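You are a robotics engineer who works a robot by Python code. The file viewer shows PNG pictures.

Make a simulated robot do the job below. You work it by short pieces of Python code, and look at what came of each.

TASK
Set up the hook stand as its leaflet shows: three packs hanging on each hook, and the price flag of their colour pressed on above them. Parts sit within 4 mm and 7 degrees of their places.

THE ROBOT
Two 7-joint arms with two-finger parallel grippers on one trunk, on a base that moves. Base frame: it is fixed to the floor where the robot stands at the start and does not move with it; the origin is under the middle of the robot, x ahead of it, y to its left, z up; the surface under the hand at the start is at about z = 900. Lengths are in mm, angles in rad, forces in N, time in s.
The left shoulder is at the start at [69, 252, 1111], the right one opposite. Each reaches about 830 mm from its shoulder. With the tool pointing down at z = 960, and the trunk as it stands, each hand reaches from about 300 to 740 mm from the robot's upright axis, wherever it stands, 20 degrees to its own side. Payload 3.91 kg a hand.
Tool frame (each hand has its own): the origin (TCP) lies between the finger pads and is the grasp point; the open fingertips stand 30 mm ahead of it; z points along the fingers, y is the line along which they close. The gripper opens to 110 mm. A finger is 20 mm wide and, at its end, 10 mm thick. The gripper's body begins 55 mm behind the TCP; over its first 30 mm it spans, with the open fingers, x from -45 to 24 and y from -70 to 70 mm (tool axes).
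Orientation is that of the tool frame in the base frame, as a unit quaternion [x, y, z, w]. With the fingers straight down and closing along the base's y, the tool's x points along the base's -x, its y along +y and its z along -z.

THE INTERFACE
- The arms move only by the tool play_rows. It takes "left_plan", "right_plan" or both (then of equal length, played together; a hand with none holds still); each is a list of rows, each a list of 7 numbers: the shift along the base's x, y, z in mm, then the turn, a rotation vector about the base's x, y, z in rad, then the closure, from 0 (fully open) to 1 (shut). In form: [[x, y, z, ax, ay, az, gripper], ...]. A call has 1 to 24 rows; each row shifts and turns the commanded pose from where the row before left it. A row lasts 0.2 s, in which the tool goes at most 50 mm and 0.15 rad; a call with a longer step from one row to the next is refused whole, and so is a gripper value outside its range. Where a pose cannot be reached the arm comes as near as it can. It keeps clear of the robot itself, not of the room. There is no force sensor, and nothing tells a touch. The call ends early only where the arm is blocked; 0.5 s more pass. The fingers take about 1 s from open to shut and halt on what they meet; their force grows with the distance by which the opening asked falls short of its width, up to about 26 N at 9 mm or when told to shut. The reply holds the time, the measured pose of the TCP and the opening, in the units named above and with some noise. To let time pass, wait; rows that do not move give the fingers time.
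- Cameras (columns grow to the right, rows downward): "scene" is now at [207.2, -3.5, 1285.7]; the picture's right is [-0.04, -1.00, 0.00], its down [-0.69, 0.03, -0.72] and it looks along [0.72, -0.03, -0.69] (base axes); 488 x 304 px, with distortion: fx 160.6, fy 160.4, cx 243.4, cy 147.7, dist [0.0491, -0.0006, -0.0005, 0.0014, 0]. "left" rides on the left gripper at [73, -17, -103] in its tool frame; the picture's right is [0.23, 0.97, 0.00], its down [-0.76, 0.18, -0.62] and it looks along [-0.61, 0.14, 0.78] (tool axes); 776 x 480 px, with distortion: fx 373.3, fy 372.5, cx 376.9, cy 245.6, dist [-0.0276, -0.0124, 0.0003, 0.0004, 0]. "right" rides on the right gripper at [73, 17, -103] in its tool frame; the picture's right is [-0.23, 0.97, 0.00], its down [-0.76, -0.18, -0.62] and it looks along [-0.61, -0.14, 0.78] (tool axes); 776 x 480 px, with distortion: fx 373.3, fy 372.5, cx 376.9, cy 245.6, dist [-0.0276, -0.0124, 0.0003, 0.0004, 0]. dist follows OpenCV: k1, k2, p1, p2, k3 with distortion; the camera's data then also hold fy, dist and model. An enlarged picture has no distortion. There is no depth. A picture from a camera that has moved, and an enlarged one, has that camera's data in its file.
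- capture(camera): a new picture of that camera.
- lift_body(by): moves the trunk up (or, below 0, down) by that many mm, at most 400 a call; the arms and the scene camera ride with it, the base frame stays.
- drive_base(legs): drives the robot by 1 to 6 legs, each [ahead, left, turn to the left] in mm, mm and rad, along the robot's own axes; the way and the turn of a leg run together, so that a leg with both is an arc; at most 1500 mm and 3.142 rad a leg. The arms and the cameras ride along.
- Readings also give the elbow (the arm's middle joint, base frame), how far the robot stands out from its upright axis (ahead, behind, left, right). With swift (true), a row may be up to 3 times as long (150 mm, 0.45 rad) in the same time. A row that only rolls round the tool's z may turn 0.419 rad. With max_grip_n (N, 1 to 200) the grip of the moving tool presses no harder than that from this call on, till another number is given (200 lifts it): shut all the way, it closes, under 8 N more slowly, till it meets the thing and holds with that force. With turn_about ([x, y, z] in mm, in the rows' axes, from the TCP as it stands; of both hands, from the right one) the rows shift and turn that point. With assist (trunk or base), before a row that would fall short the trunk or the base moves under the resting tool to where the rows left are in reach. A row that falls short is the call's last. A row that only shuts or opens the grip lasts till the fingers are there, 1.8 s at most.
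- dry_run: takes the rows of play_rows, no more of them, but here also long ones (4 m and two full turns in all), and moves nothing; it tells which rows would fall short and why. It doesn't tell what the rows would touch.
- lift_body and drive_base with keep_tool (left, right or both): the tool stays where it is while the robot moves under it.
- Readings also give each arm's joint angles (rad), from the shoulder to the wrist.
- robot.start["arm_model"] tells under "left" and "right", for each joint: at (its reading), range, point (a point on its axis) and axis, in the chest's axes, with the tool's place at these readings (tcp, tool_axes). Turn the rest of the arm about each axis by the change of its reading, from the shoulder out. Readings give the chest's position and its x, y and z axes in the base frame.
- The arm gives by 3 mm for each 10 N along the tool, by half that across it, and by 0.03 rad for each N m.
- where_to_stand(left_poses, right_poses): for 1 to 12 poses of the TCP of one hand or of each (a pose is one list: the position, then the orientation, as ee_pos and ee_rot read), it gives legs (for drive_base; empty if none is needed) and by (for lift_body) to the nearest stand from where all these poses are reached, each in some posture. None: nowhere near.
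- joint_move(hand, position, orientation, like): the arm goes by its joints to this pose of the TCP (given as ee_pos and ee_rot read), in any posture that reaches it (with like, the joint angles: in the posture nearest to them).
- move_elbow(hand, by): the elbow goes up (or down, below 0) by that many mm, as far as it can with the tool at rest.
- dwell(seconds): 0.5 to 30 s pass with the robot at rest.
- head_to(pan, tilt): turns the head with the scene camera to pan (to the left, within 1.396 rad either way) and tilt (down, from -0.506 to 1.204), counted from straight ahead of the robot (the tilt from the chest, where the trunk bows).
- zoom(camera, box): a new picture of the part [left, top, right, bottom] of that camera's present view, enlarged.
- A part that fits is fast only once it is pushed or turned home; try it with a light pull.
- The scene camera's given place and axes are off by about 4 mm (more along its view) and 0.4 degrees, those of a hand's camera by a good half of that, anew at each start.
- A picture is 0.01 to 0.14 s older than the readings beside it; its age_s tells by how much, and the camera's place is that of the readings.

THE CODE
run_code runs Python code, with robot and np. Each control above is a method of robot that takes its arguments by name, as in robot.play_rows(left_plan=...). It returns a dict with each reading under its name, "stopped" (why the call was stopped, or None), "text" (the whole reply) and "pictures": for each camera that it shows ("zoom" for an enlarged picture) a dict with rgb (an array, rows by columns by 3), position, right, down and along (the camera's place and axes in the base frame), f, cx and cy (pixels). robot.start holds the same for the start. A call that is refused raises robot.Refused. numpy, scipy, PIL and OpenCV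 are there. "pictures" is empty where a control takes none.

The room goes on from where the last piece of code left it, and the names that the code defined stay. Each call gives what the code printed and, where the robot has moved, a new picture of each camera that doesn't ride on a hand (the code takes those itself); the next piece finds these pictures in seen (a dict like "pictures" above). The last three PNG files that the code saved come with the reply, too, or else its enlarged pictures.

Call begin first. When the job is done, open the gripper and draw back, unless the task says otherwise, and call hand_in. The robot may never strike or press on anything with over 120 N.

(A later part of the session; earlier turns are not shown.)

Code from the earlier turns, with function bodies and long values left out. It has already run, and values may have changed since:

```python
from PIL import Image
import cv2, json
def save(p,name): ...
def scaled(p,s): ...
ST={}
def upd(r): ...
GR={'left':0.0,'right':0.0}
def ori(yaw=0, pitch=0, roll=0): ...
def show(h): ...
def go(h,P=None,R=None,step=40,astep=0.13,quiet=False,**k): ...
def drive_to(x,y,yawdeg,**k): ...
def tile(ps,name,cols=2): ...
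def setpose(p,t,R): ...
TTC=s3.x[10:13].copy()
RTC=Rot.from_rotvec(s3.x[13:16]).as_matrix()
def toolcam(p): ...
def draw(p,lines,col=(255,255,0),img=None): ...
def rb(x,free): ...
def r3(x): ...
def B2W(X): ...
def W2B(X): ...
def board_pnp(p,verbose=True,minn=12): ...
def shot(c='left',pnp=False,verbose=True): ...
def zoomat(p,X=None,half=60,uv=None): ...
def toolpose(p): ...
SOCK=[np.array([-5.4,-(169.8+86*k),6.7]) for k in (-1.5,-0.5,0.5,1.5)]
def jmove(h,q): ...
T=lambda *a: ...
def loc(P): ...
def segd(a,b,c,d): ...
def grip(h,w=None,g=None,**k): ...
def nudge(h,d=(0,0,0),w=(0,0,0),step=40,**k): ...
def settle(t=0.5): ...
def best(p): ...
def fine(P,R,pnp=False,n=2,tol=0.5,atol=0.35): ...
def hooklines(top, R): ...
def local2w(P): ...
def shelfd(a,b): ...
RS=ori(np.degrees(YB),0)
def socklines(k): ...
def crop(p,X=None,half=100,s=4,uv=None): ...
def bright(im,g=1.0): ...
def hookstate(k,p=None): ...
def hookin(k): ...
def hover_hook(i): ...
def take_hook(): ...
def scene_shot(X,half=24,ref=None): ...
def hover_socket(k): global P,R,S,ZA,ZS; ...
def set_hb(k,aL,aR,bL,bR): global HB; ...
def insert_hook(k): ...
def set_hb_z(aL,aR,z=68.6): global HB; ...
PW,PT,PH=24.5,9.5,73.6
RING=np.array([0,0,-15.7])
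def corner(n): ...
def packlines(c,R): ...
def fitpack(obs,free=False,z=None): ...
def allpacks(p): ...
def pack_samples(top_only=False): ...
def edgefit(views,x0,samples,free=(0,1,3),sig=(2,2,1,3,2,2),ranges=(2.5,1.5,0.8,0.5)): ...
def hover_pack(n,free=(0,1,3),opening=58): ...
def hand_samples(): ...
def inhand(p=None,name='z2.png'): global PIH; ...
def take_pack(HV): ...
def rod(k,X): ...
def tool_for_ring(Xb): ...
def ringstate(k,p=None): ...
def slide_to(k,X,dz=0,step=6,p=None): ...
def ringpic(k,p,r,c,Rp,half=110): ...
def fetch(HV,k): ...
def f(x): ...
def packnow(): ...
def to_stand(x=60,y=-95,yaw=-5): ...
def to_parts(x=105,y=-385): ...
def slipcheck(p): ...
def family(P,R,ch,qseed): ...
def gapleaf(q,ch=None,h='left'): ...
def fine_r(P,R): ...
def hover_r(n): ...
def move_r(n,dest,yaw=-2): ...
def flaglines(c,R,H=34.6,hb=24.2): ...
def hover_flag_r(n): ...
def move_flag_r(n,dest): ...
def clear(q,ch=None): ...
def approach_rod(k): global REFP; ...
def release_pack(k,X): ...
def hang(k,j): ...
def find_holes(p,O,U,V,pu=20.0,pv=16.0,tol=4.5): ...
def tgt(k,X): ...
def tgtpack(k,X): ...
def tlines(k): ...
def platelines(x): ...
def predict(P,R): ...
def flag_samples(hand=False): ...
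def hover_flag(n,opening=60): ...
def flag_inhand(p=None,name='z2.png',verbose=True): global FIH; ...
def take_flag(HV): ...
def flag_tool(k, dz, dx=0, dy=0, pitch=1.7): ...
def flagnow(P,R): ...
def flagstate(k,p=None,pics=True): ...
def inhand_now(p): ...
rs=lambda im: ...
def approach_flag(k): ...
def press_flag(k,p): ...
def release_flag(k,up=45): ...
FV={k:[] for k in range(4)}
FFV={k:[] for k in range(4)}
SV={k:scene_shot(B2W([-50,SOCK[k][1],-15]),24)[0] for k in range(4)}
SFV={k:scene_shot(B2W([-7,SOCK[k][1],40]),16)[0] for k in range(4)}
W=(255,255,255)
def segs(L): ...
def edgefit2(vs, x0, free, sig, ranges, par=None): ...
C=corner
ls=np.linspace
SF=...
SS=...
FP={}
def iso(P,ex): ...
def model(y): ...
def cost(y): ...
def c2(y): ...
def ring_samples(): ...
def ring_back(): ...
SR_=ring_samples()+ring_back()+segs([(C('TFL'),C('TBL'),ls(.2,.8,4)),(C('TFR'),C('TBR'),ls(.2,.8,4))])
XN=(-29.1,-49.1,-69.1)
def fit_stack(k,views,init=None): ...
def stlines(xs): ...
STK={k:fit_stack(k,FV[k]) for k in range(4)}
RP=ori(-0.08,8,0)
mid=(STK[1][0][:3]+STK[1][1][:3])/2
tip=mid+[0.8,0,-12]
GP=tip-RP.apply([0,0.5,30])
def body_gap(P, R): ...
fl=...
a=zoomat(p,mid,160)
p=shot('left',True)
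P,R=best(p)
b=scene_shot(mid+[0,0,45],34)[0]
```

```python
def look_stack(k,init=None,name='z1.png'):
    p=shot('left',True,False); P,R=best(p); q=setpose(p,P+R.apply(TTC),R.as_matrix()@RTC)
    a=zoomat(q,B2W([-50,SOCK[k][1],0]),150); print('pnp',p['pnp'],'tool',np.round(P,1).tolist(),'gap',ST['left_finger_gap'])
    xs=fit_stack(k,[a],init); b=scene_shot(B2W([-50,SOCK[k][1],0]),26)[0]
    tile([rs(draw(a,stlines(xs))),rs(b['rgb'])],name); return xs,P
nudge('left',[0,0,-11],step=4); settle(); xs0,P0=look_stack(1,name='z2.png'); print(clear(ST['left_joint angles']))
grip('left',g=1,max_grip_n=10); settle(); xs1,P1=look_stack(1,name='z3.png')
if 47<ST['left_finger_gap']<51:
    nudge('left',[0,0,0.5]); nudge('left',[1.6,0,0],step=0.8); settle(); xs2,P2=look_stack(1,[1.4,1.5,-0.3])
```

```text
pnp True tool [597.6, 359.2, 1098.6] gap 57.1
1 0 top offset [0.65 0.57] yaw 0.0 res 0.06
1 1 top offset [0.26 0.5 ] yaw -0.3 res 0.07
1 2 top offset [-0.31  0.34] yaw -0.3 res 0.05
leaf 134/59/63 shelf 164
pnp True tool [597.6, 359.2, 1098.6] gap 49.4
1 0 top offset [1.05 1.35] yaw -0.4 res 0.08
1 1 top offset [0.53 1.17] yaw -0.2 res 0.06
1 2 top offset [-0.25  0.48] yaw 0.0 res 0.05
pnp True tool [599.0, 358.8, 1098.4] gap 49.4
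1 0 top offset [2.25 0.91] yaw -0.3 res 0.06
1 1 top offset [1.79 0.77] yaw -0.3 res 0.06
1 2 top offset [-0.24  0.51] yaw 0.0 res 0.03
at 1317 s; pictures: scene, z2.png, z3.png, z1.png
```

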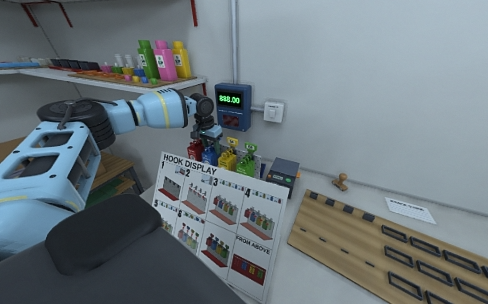

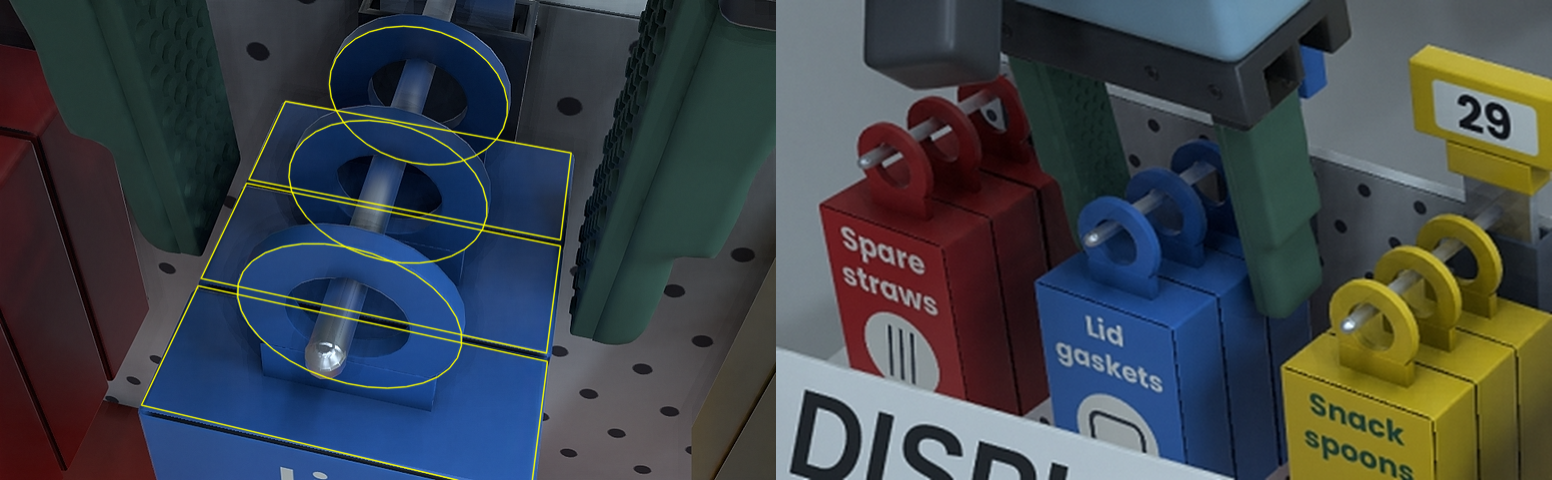

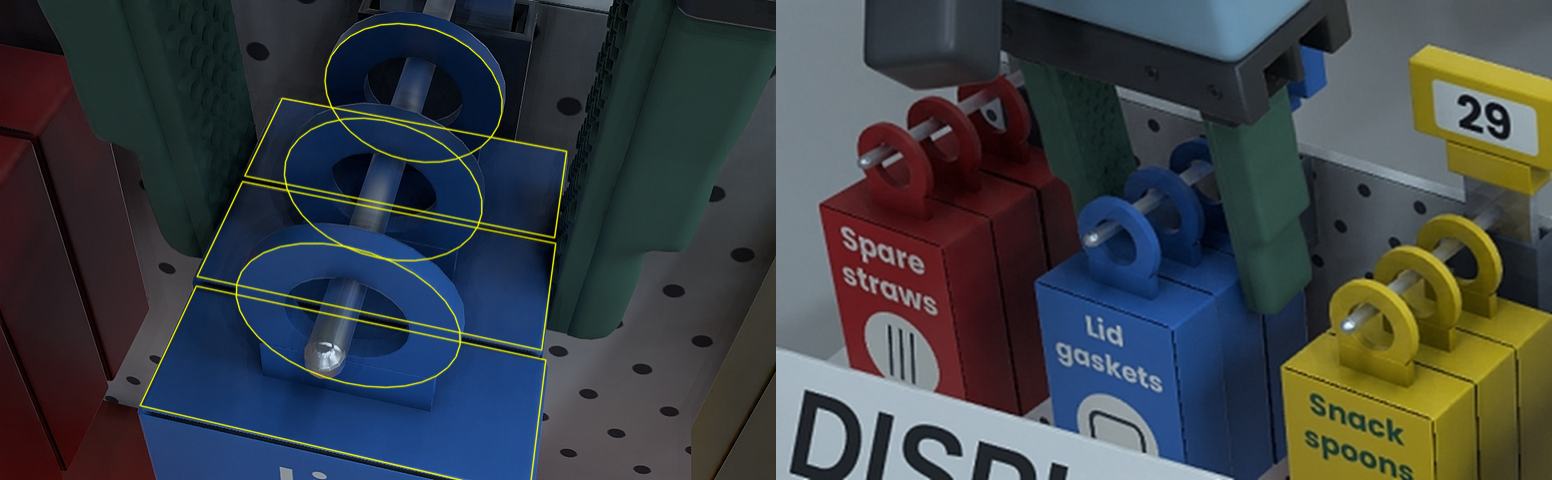

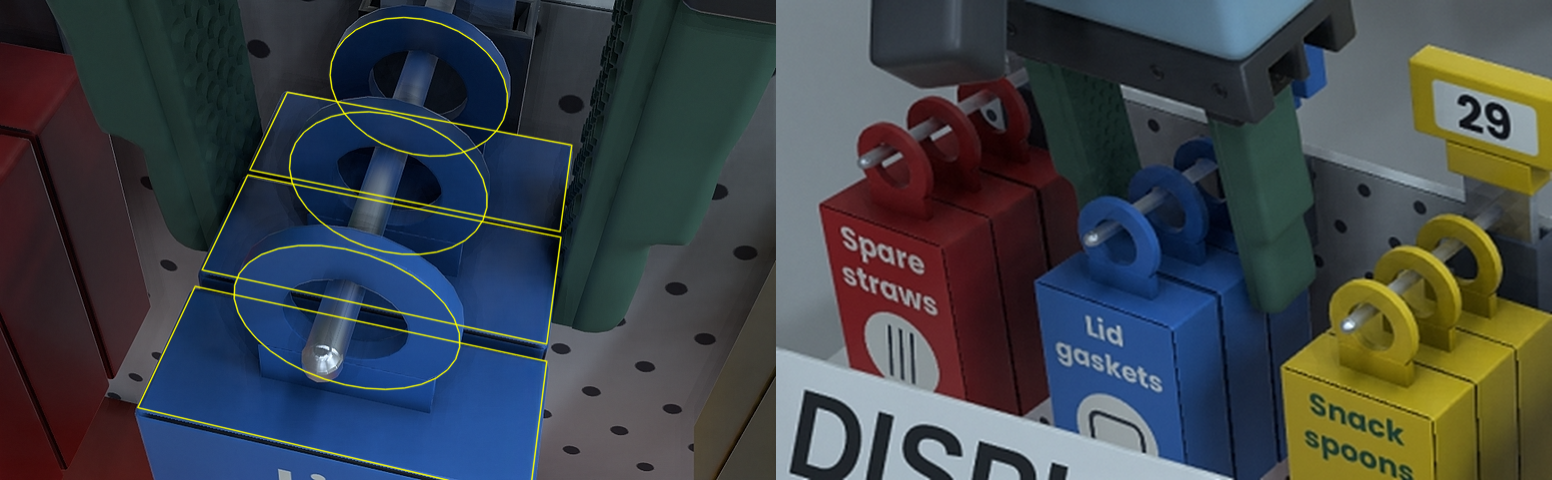

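```python
grip('left',58); settle(); xs3,P3=look_stack(1,[2,1.6,-0.3],name='z2.png')
nudge('left',[0,0,35],step=12)
x=xs3[2]; GP=x[:3]+[-3.5,-0.2,14]-RS.apply([0,0.5,0]); GP[1]=x[1]-0.5; print(GP)
go('left',GP+[0,0,40],RS,quiet=True,step=15); p=fine(GP+[0,0,40],RS,pnp=True,n=2); P,R=best(p)
nudge('left',np.r_[(GP-P)[:2],-40],step=10); settle(); print(clear(ST['left_joint angles'])); xs4,P4=look_stack(1,[2,1.6,-0.3]); print(P4-GP)
```

```text
pnp True tool [599.1, 358.8, 1098.4] gap 58.2
1 0 top offset [2.04 0.65] yaw -0.3 res 0.07
1 1 top offset [1.63 0.53] yaw -0.7 res 0.05
1 2 top offset [-0.25  0.47] yaw -0.2 res 0.04
[ 566.9  358.2 1094.9]
fine: err [-0.26  0.11 -0.08] ang [-0.03  0.2  -0.01] pnp True clear leaf 147/86/80 shelf 167
leaf 137/58/54 shelf 167
pnp True tool [567.4, 357.8, 1094.7] gap 58.2
1 0 top offset [1.3  0.22] yaw -0.1 res 0.08
1 1 top offset [1.75 0.61] yaw -0.2 res 0.06
1 2 top offset [-0.2   0.31] yaw -0.7 res 0.04
[ 0.5 -0.3 -0.2]
at 1325 s; pictures: scene, z2.png, z1.png
```

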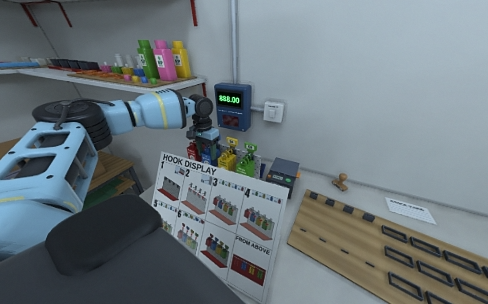

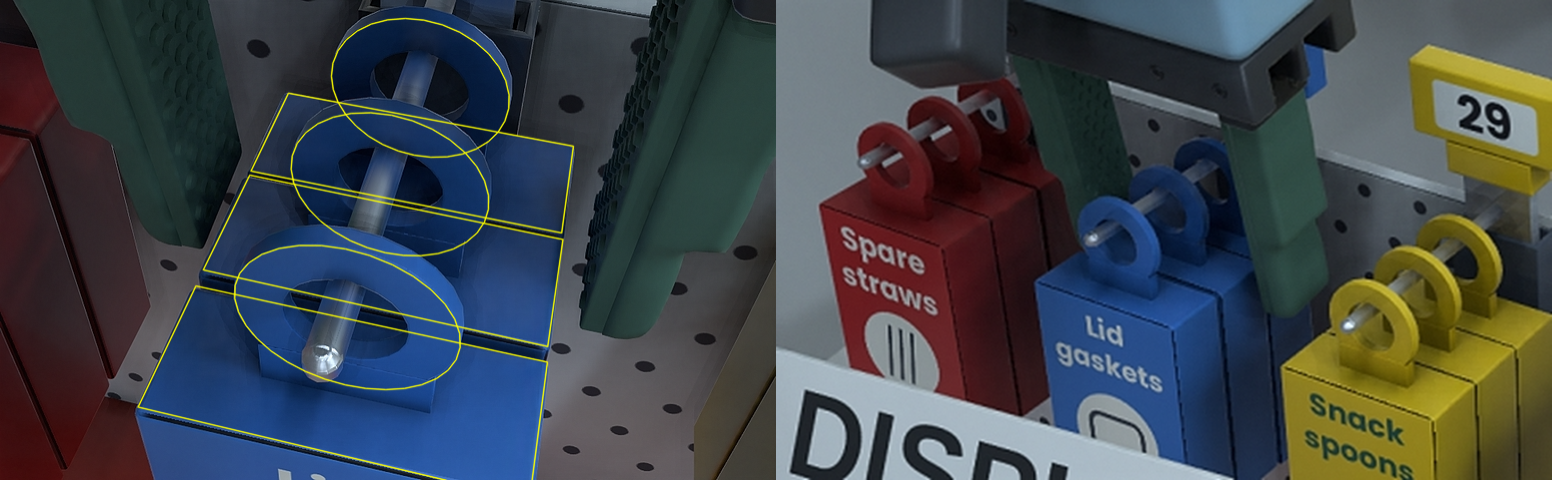

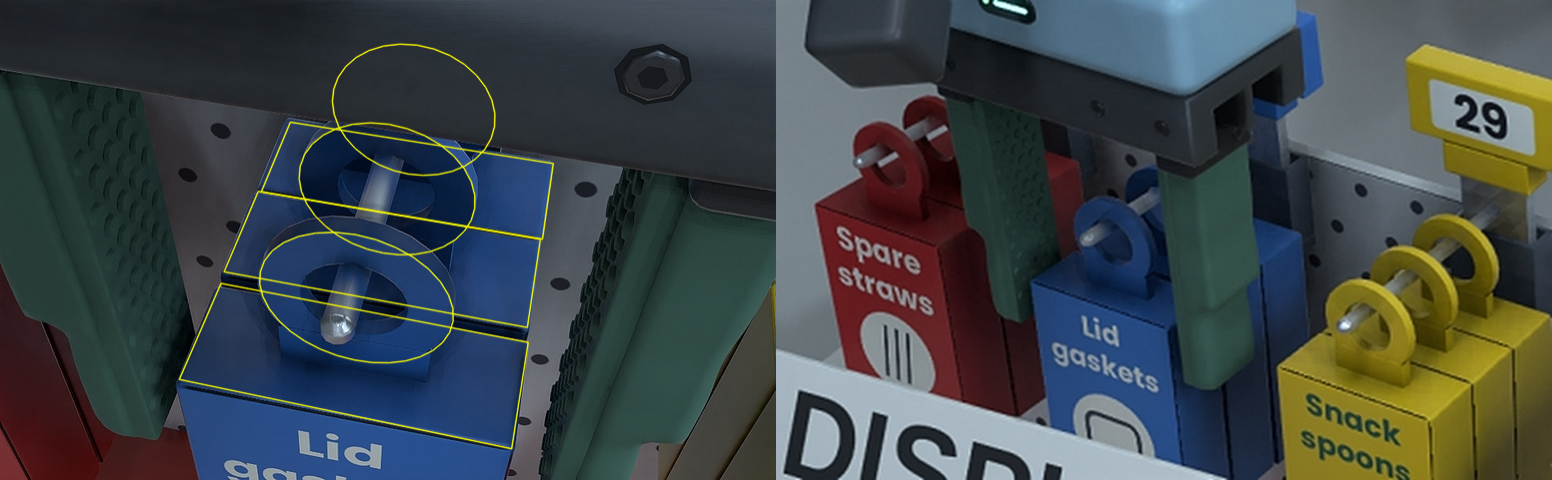

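```python
grip('left',g=1,max_grip_n=10); settle(); xs5,P5=look_stack(1,[2,1.6,-0.2],name='z2.png')
if 47<ST['left_finger_gap']<51:
    dxx=1.4-(xs5[2][0]-tgtpack(1,-69.1)[0]); print(dxx)
    nudge('left',[0,0,0.4]); nudge('left',[float(np.clip(dxx,0,1.8)),0,0],step=0.8); settle(); xs6,P6=look_stack(1,[2,1.6,1.3])
```

```text
pnp False tool [567.1, 359.0, 1094.5] gap 48.9
1 0 top offset [2.05 1.1 ] yaw -1.2 res 0.14
1 1 top offset [0.82 1.37] yaw 0.1 res 0.09
1 2 top offset [-1.07  1.16] yaw -0.6 res 0.05
2.4697836395538615
pnp False tool [569.0, 358.7, 1094.3] gap 48.9
1 0 top offset [2.48 0.64] yaw -0.3 res 0.07
1 1 top offset [0.84 1.02] yaw -0.8 res 0.07
1 2 top offset [0.66 0.85] yaw -0.7 res 0.05
at 1328 s; pictures: scene, z2.png, z1.png
```

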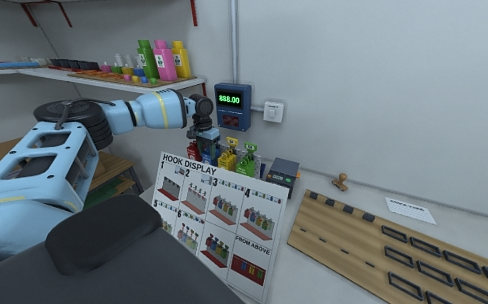

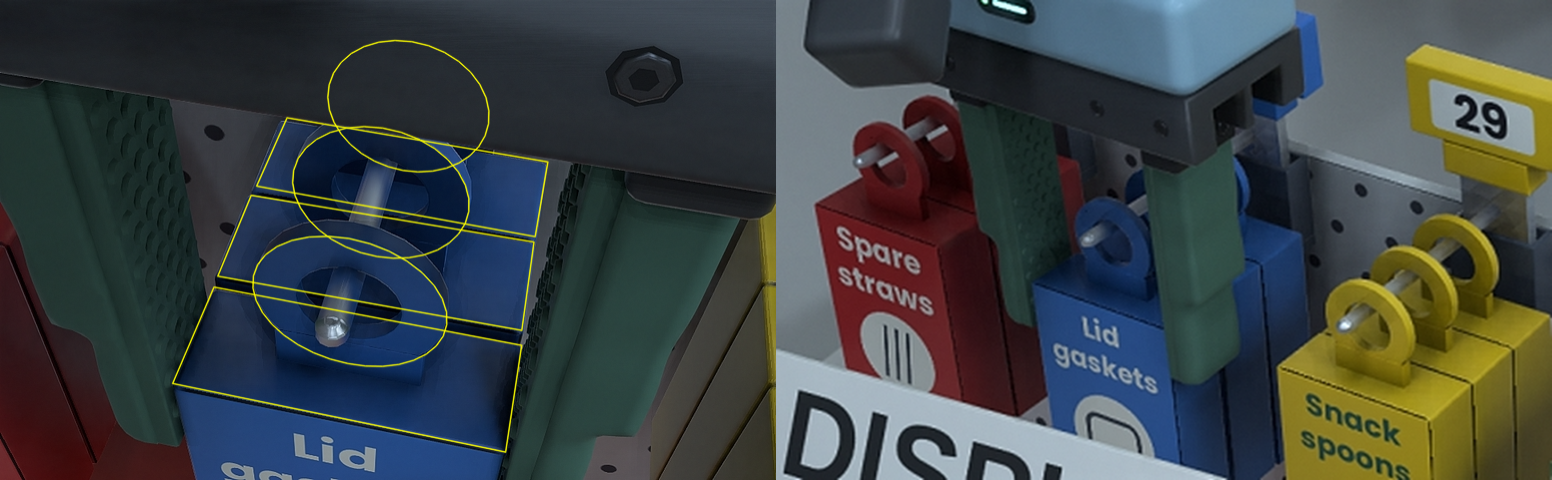

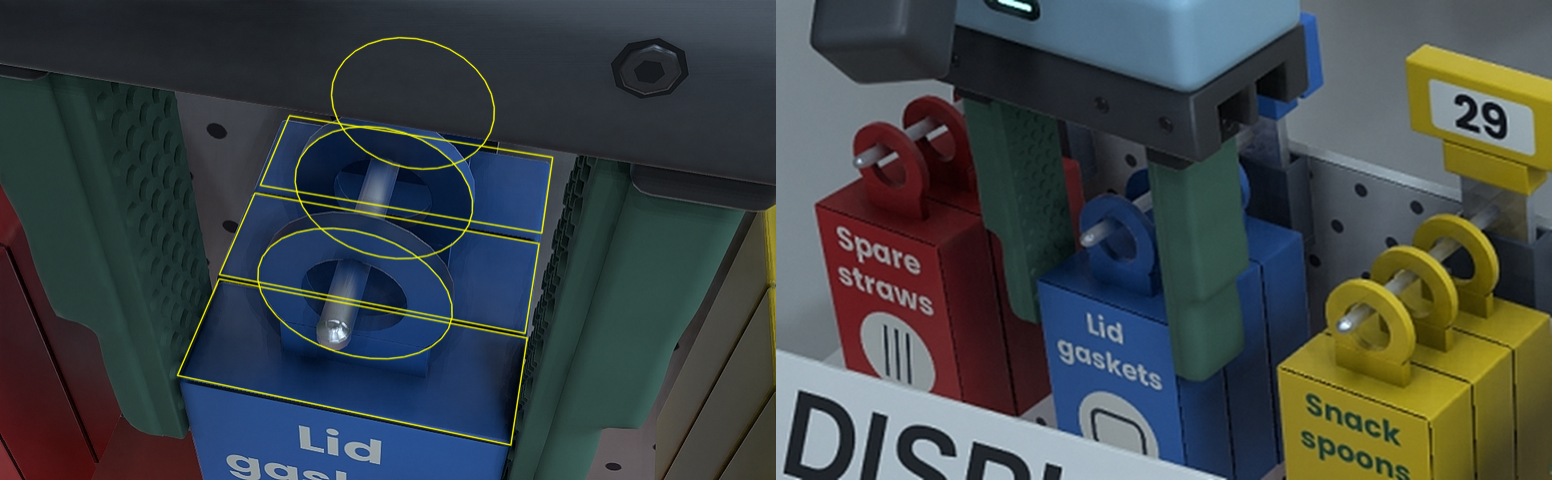

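```python
grip('left',58); settle(); nudge('left',[0,0,40],step=10); go('left',[572,360,1225],RS,quiet=True,step=30); grip('left',110,max_grip_n=200); upd(robot.dwell(seconds=3))
def survey():
    global FV,FFV,SV,SFV
    FV={k:[] for k in range(4)}; FFV={k:[] for k in range(4)}
    for (x_,y_) in [(575,385),(575,300),(575,215),(575,130)]:
        go('left',[x_,y_,1225],RS,quiet=True); settle(); p=shot('left',True,False)
        for k in range(4):
            if abs(B2W(SOCK[k])[1]-y_+17)<150 and p['pnp']:
                FV[k].append(zoomat(p,B2W([-55,SOCK[k][1],-25]),125)); FFV[k].append(zoomat(p,B2W([-7,SOCK[k][1],40]),80))
    go('left',[560,200,1290],RS,quiet=True); settle()
    SV={k:scene_shot(B2W([-50,SOCK[k][1],-15]),24)[0] for k in range(4)}
    SFV={k:scene_shot(B2W([-7,SOCK[k][1],40]),16)[0] for k in range(4)}
survey()
STK={k:fit_stack(k,FV[k],[1.3,1.3,1.3] if k==1 else None) for k in range(4)}
for k in range(4):
    x0=np.r_[STK[k][2][:3],0,-1.8,0]
    x,e=edgefit2([(v,SF) for v in FV[k]]+[(SV[k],SS)],x0,range(6),(2,2,2,3,3,3),(1.2,.9,.6,.5)); FP[k]=x
    cen=W2B(x[:3]+ori(*x[3:]).apply([0,0,PH/2]))-[-69.1,SOCK[k][1],-40.65]
    with np.printoptions(precision=2): print('front pack',k,'centre off leaflet',cen,'total %.1f'%np.linalg.norm(cen),'ypr',x[3:],'res %.2f'%e)
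ims=[]
for k in range(4):
    x0=np.r_[B2W([-7.3,SOCK[k][1],59.3]),0,1.7,0]
    x,e=edgefit2([(SFV[k],flag_samples())]+[(v,flag_samples()) for v in FFV[k][:0]],x0,(1,2,5),(2,2,2,3,3,3),(1.5,1,.6,.5))
    with np.printoptions(precision=2): print('flag',k,'top off leaflet',W2B(x[:3])-[-5.6,SOCK[k][1],59.1],'roll %.1f'%x[5],'res %.2f'%e)
    nom=flaglines(B2W([-5.6,SOCK[k][1],59.1]),ori(-0.08,0,0),H=33.7,hb=24)
    ims.append(rs(draw(SFV[k],nom,col=W)))
tile(ims,'z1.png')
tile([rs(draw(FV[k][[0,0,1,1][k]],stlines(STK[k]),col=W)) for k in range(4)],'z2.png')
```

```text
0 0 top offset [1.52 0.27] yaw 0.2 res 0.05
0 1 top offset [0.09 0.17] yaw 0.2 res 0.05
0 2 top offset [-0.03 -0.06] yaw 0.2 res 0.08
1 0 top offset [1.36 0.81] yaw 0.5 res 0.07
1 1 top offset [1.28 0.9 ] yaw 1.0 res 0.07
1 2 top offset [1.44 0.42] yaw 0.1 res 0.09
2 0 top offset [ 0.67 -0.03] yaw -0.3 res 0.09
2 1 top offset [0.34 0.08] yaw 0.2 res 0.08
2 2 top offset [ 0.11 -0.14] yaw -0.4 res 0.10
3 0 top offset [ 0.96 -0.  ] yaw 0.1 res 0.07
3 1 top offset [0.72 0.08] yaw 0.4 res 0.07
3 2 top offset [1.1  0.22] yaw 0.6 res 0.10
front pack 0 centre off leaflet [-1.    0.06 -2.33] total 2.5 ypr [ 0.15 -1.54  0.3 ] res 0.05
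front pack 1 centre off leaflet [ 0.27  0.49 -2.76] total 2.8 ypr [-0.15 -2.1  -0.25] res 0.03
front pack 2 centre off leaflet [-1.02  0.11 -1.74] total 2.0 ypr [ 0.05 -1.75  0.26] res 0.04
front pack 3 centre off leaflet [-0.46 -0.05 -2.9 ] total 2.9 ypr [ 0.17 -2.39  0.45] res 0.06
flag 0 top off leaflet [-1.7 -0.4 -1.2] roll -0.2 res 0.06
flag 1 top off leaflet [-1.7   0.02 -1.2 ] roll -0.1 res 0.09
flag 2 top off leaflet [-1.7  -0.53 -0.84] roll 0.4 res 0.09
flag 3 top off leaflet [-1.7  -0.48 -1.32] roll 0.5 res 0.09
at 1343 s; pictures: scene, z1.png, z2.png
```

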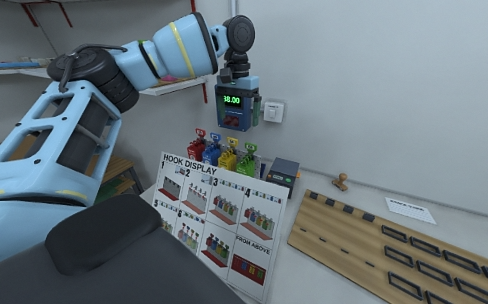

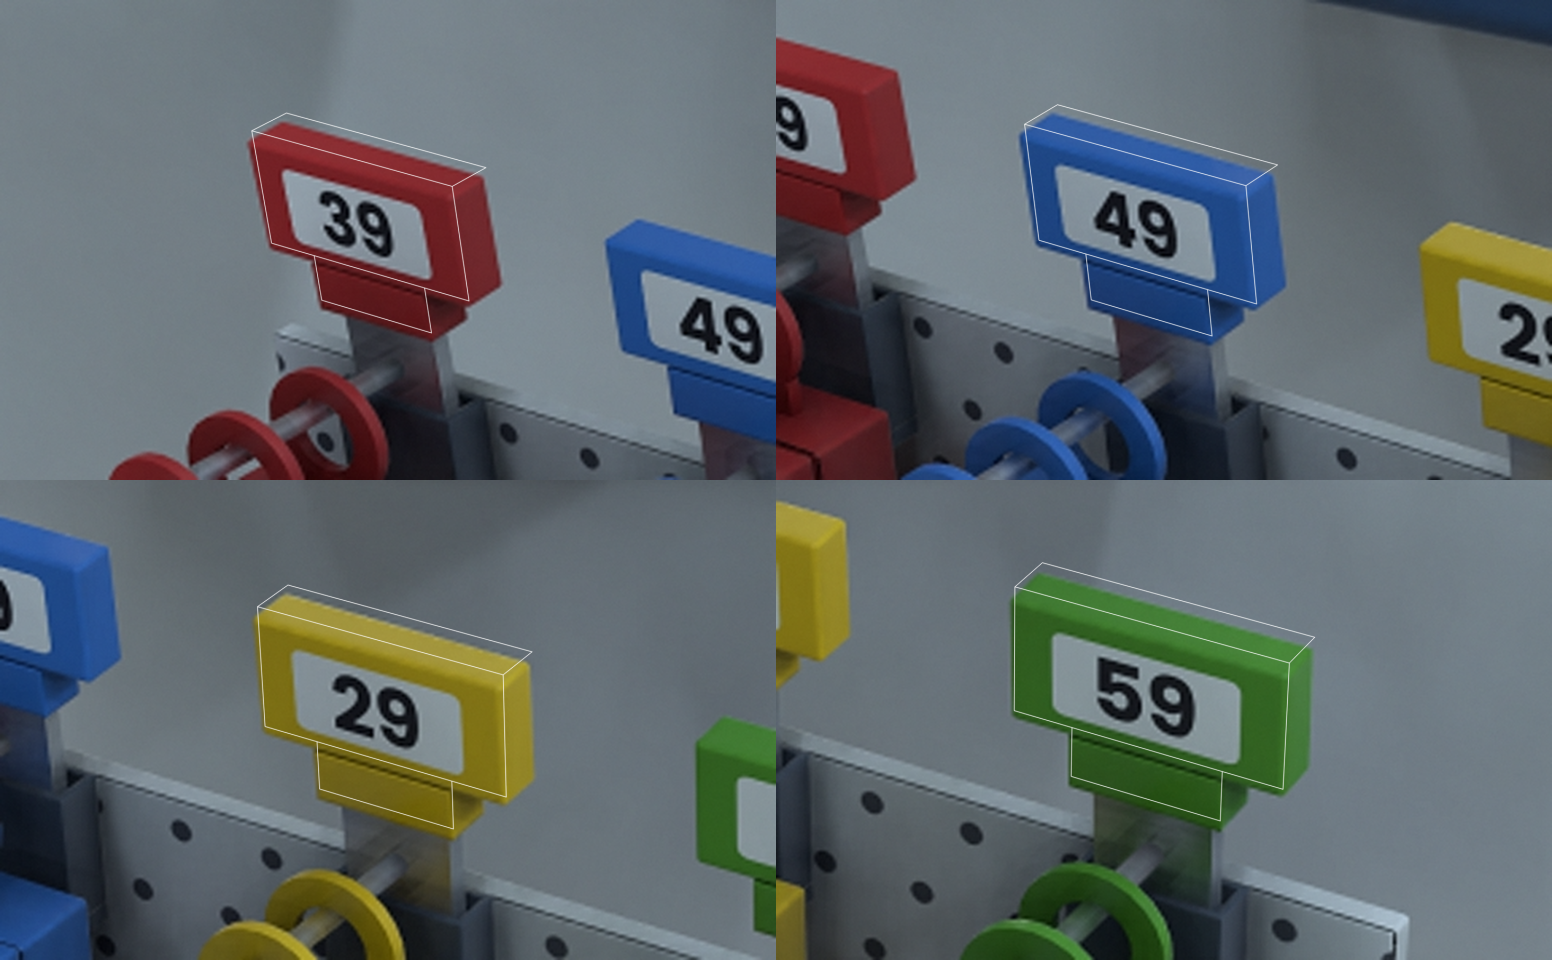

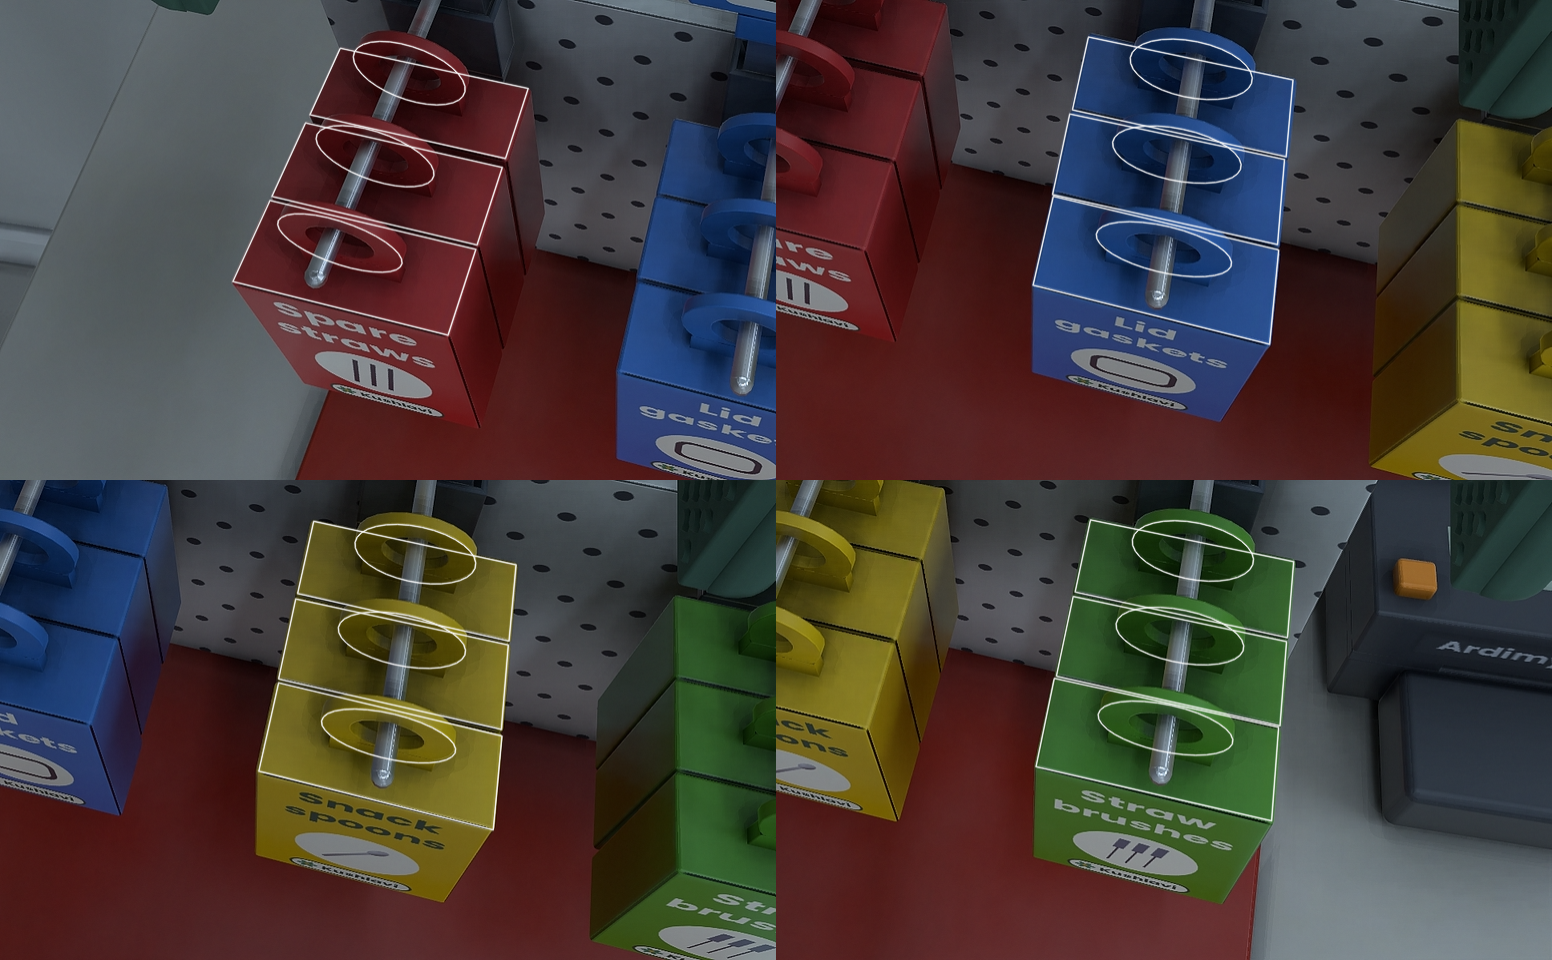

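```python
go('left',[510,200,1320],RS,quiet=True); drive_to(5,-70,-5); upd(robot.dwell(seconds=5)); show('left'); show('right'); print(clear(ST['left_joint angles']))
upd(robot.head_to(pan=0.45,tilt=0.5)); s=shot('scene')
save(scaled(zoomat(s,B2W([-40,-170,0]),44),2),'z1.png')
upd(robot.head_to(pan=0.0,tilt=0.7)); s=shot('scene')
a=np.array(Image.open('pics/000_scene.png').convert('RGB'))
tile([cv2.resize(a,None,fx=2,fy=2,interpolation=cv2.INTER_CUBIC),cv2.resize(s['rgb'],None,fx=2,fy=2,interpolation=cv2.INTER_CUBIC)],'z2.png',cols=1)
```

```text
base [  4.  -72.1] yaw -5.0 t 1345.3 out [476.0, 280.0, 568.0, 472.0]
left pos [ 454.9  224.  1319.4] ypr [-0.7 -0.1 -0. ] gap 110.0 elbow [ 228.7  406.  1401.9] q [2.42, 0.9, -1.82, 1.58, 2.02, -1.88, 0.76]
right pos [  -2.  -473.6  477.6] ypr [163.  -22.8  -3.5] gap 110.1 elbow [-120.4 -390.7  950. ] q [-0.29, 0.23, 0.04, 0.68, -0.83, 0.22, -1.96]
leaf 236/231/204 shelf 293
at 1353 s; pictures: scene, z1.png, z2.png
```

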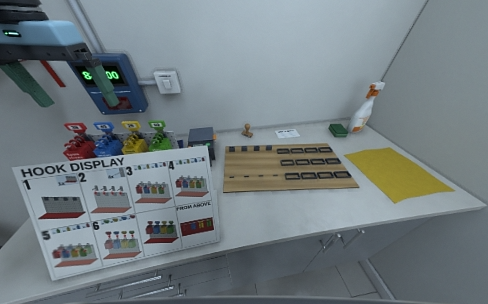

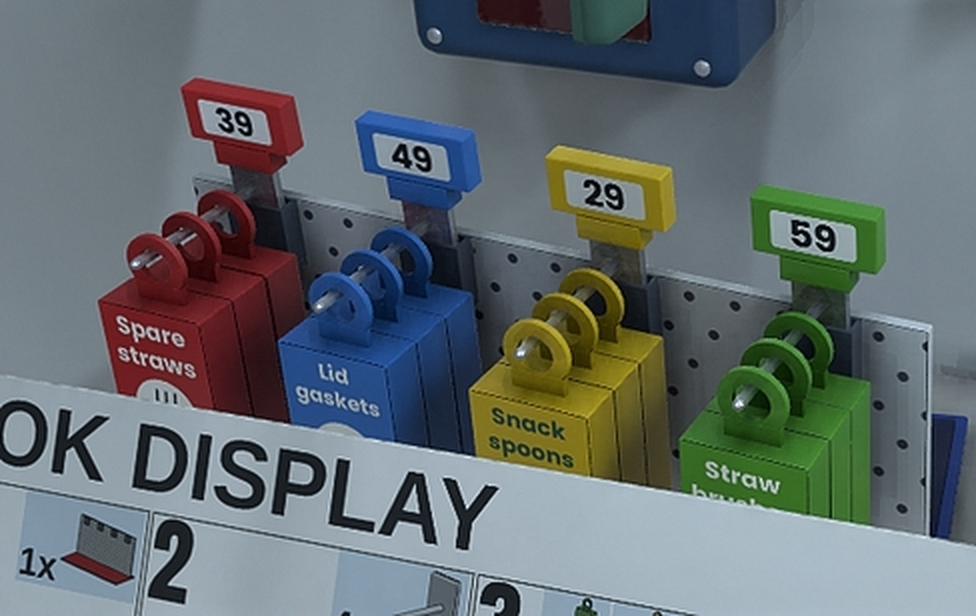

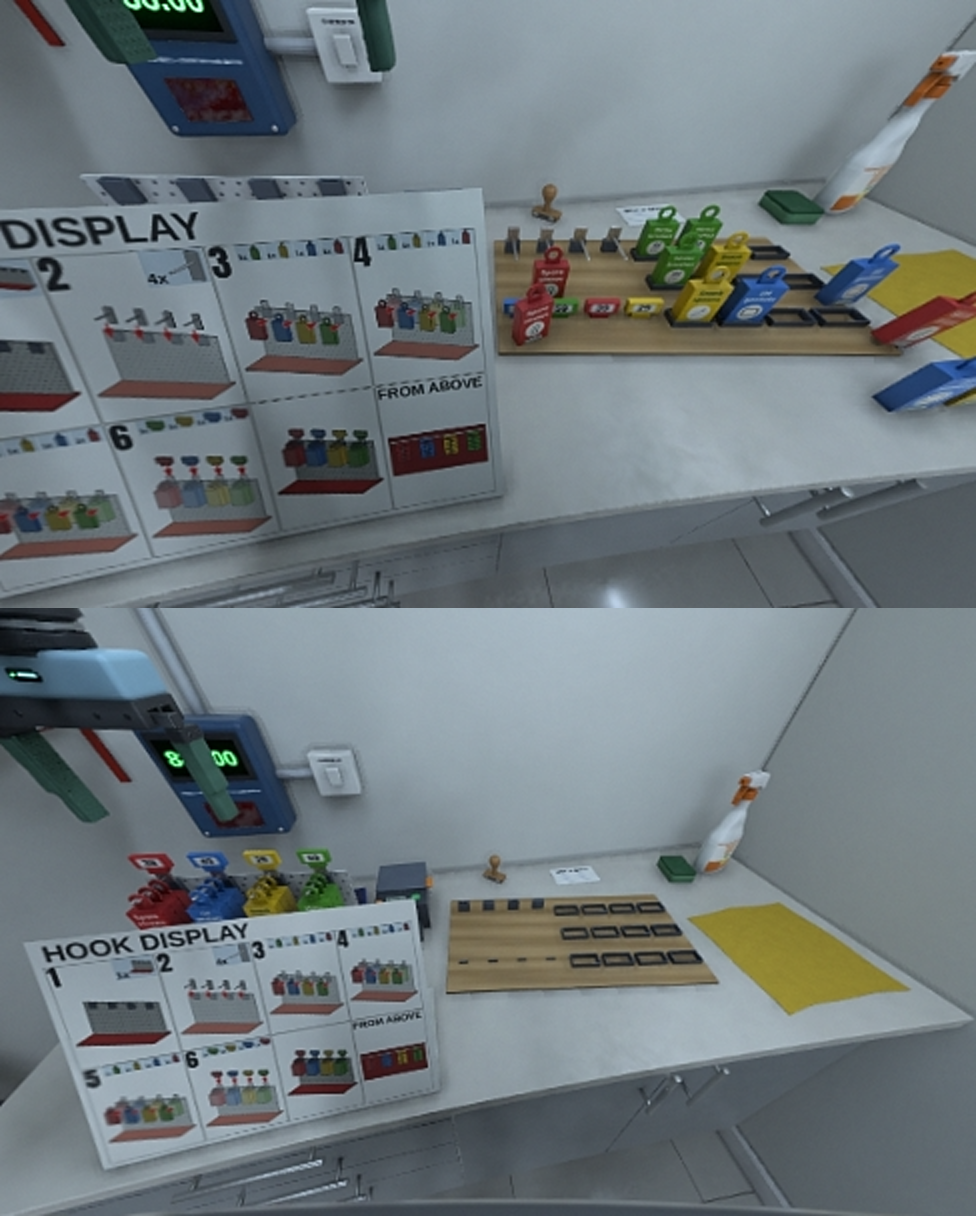

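Request:
hand_in()

```text
Handed in.
```

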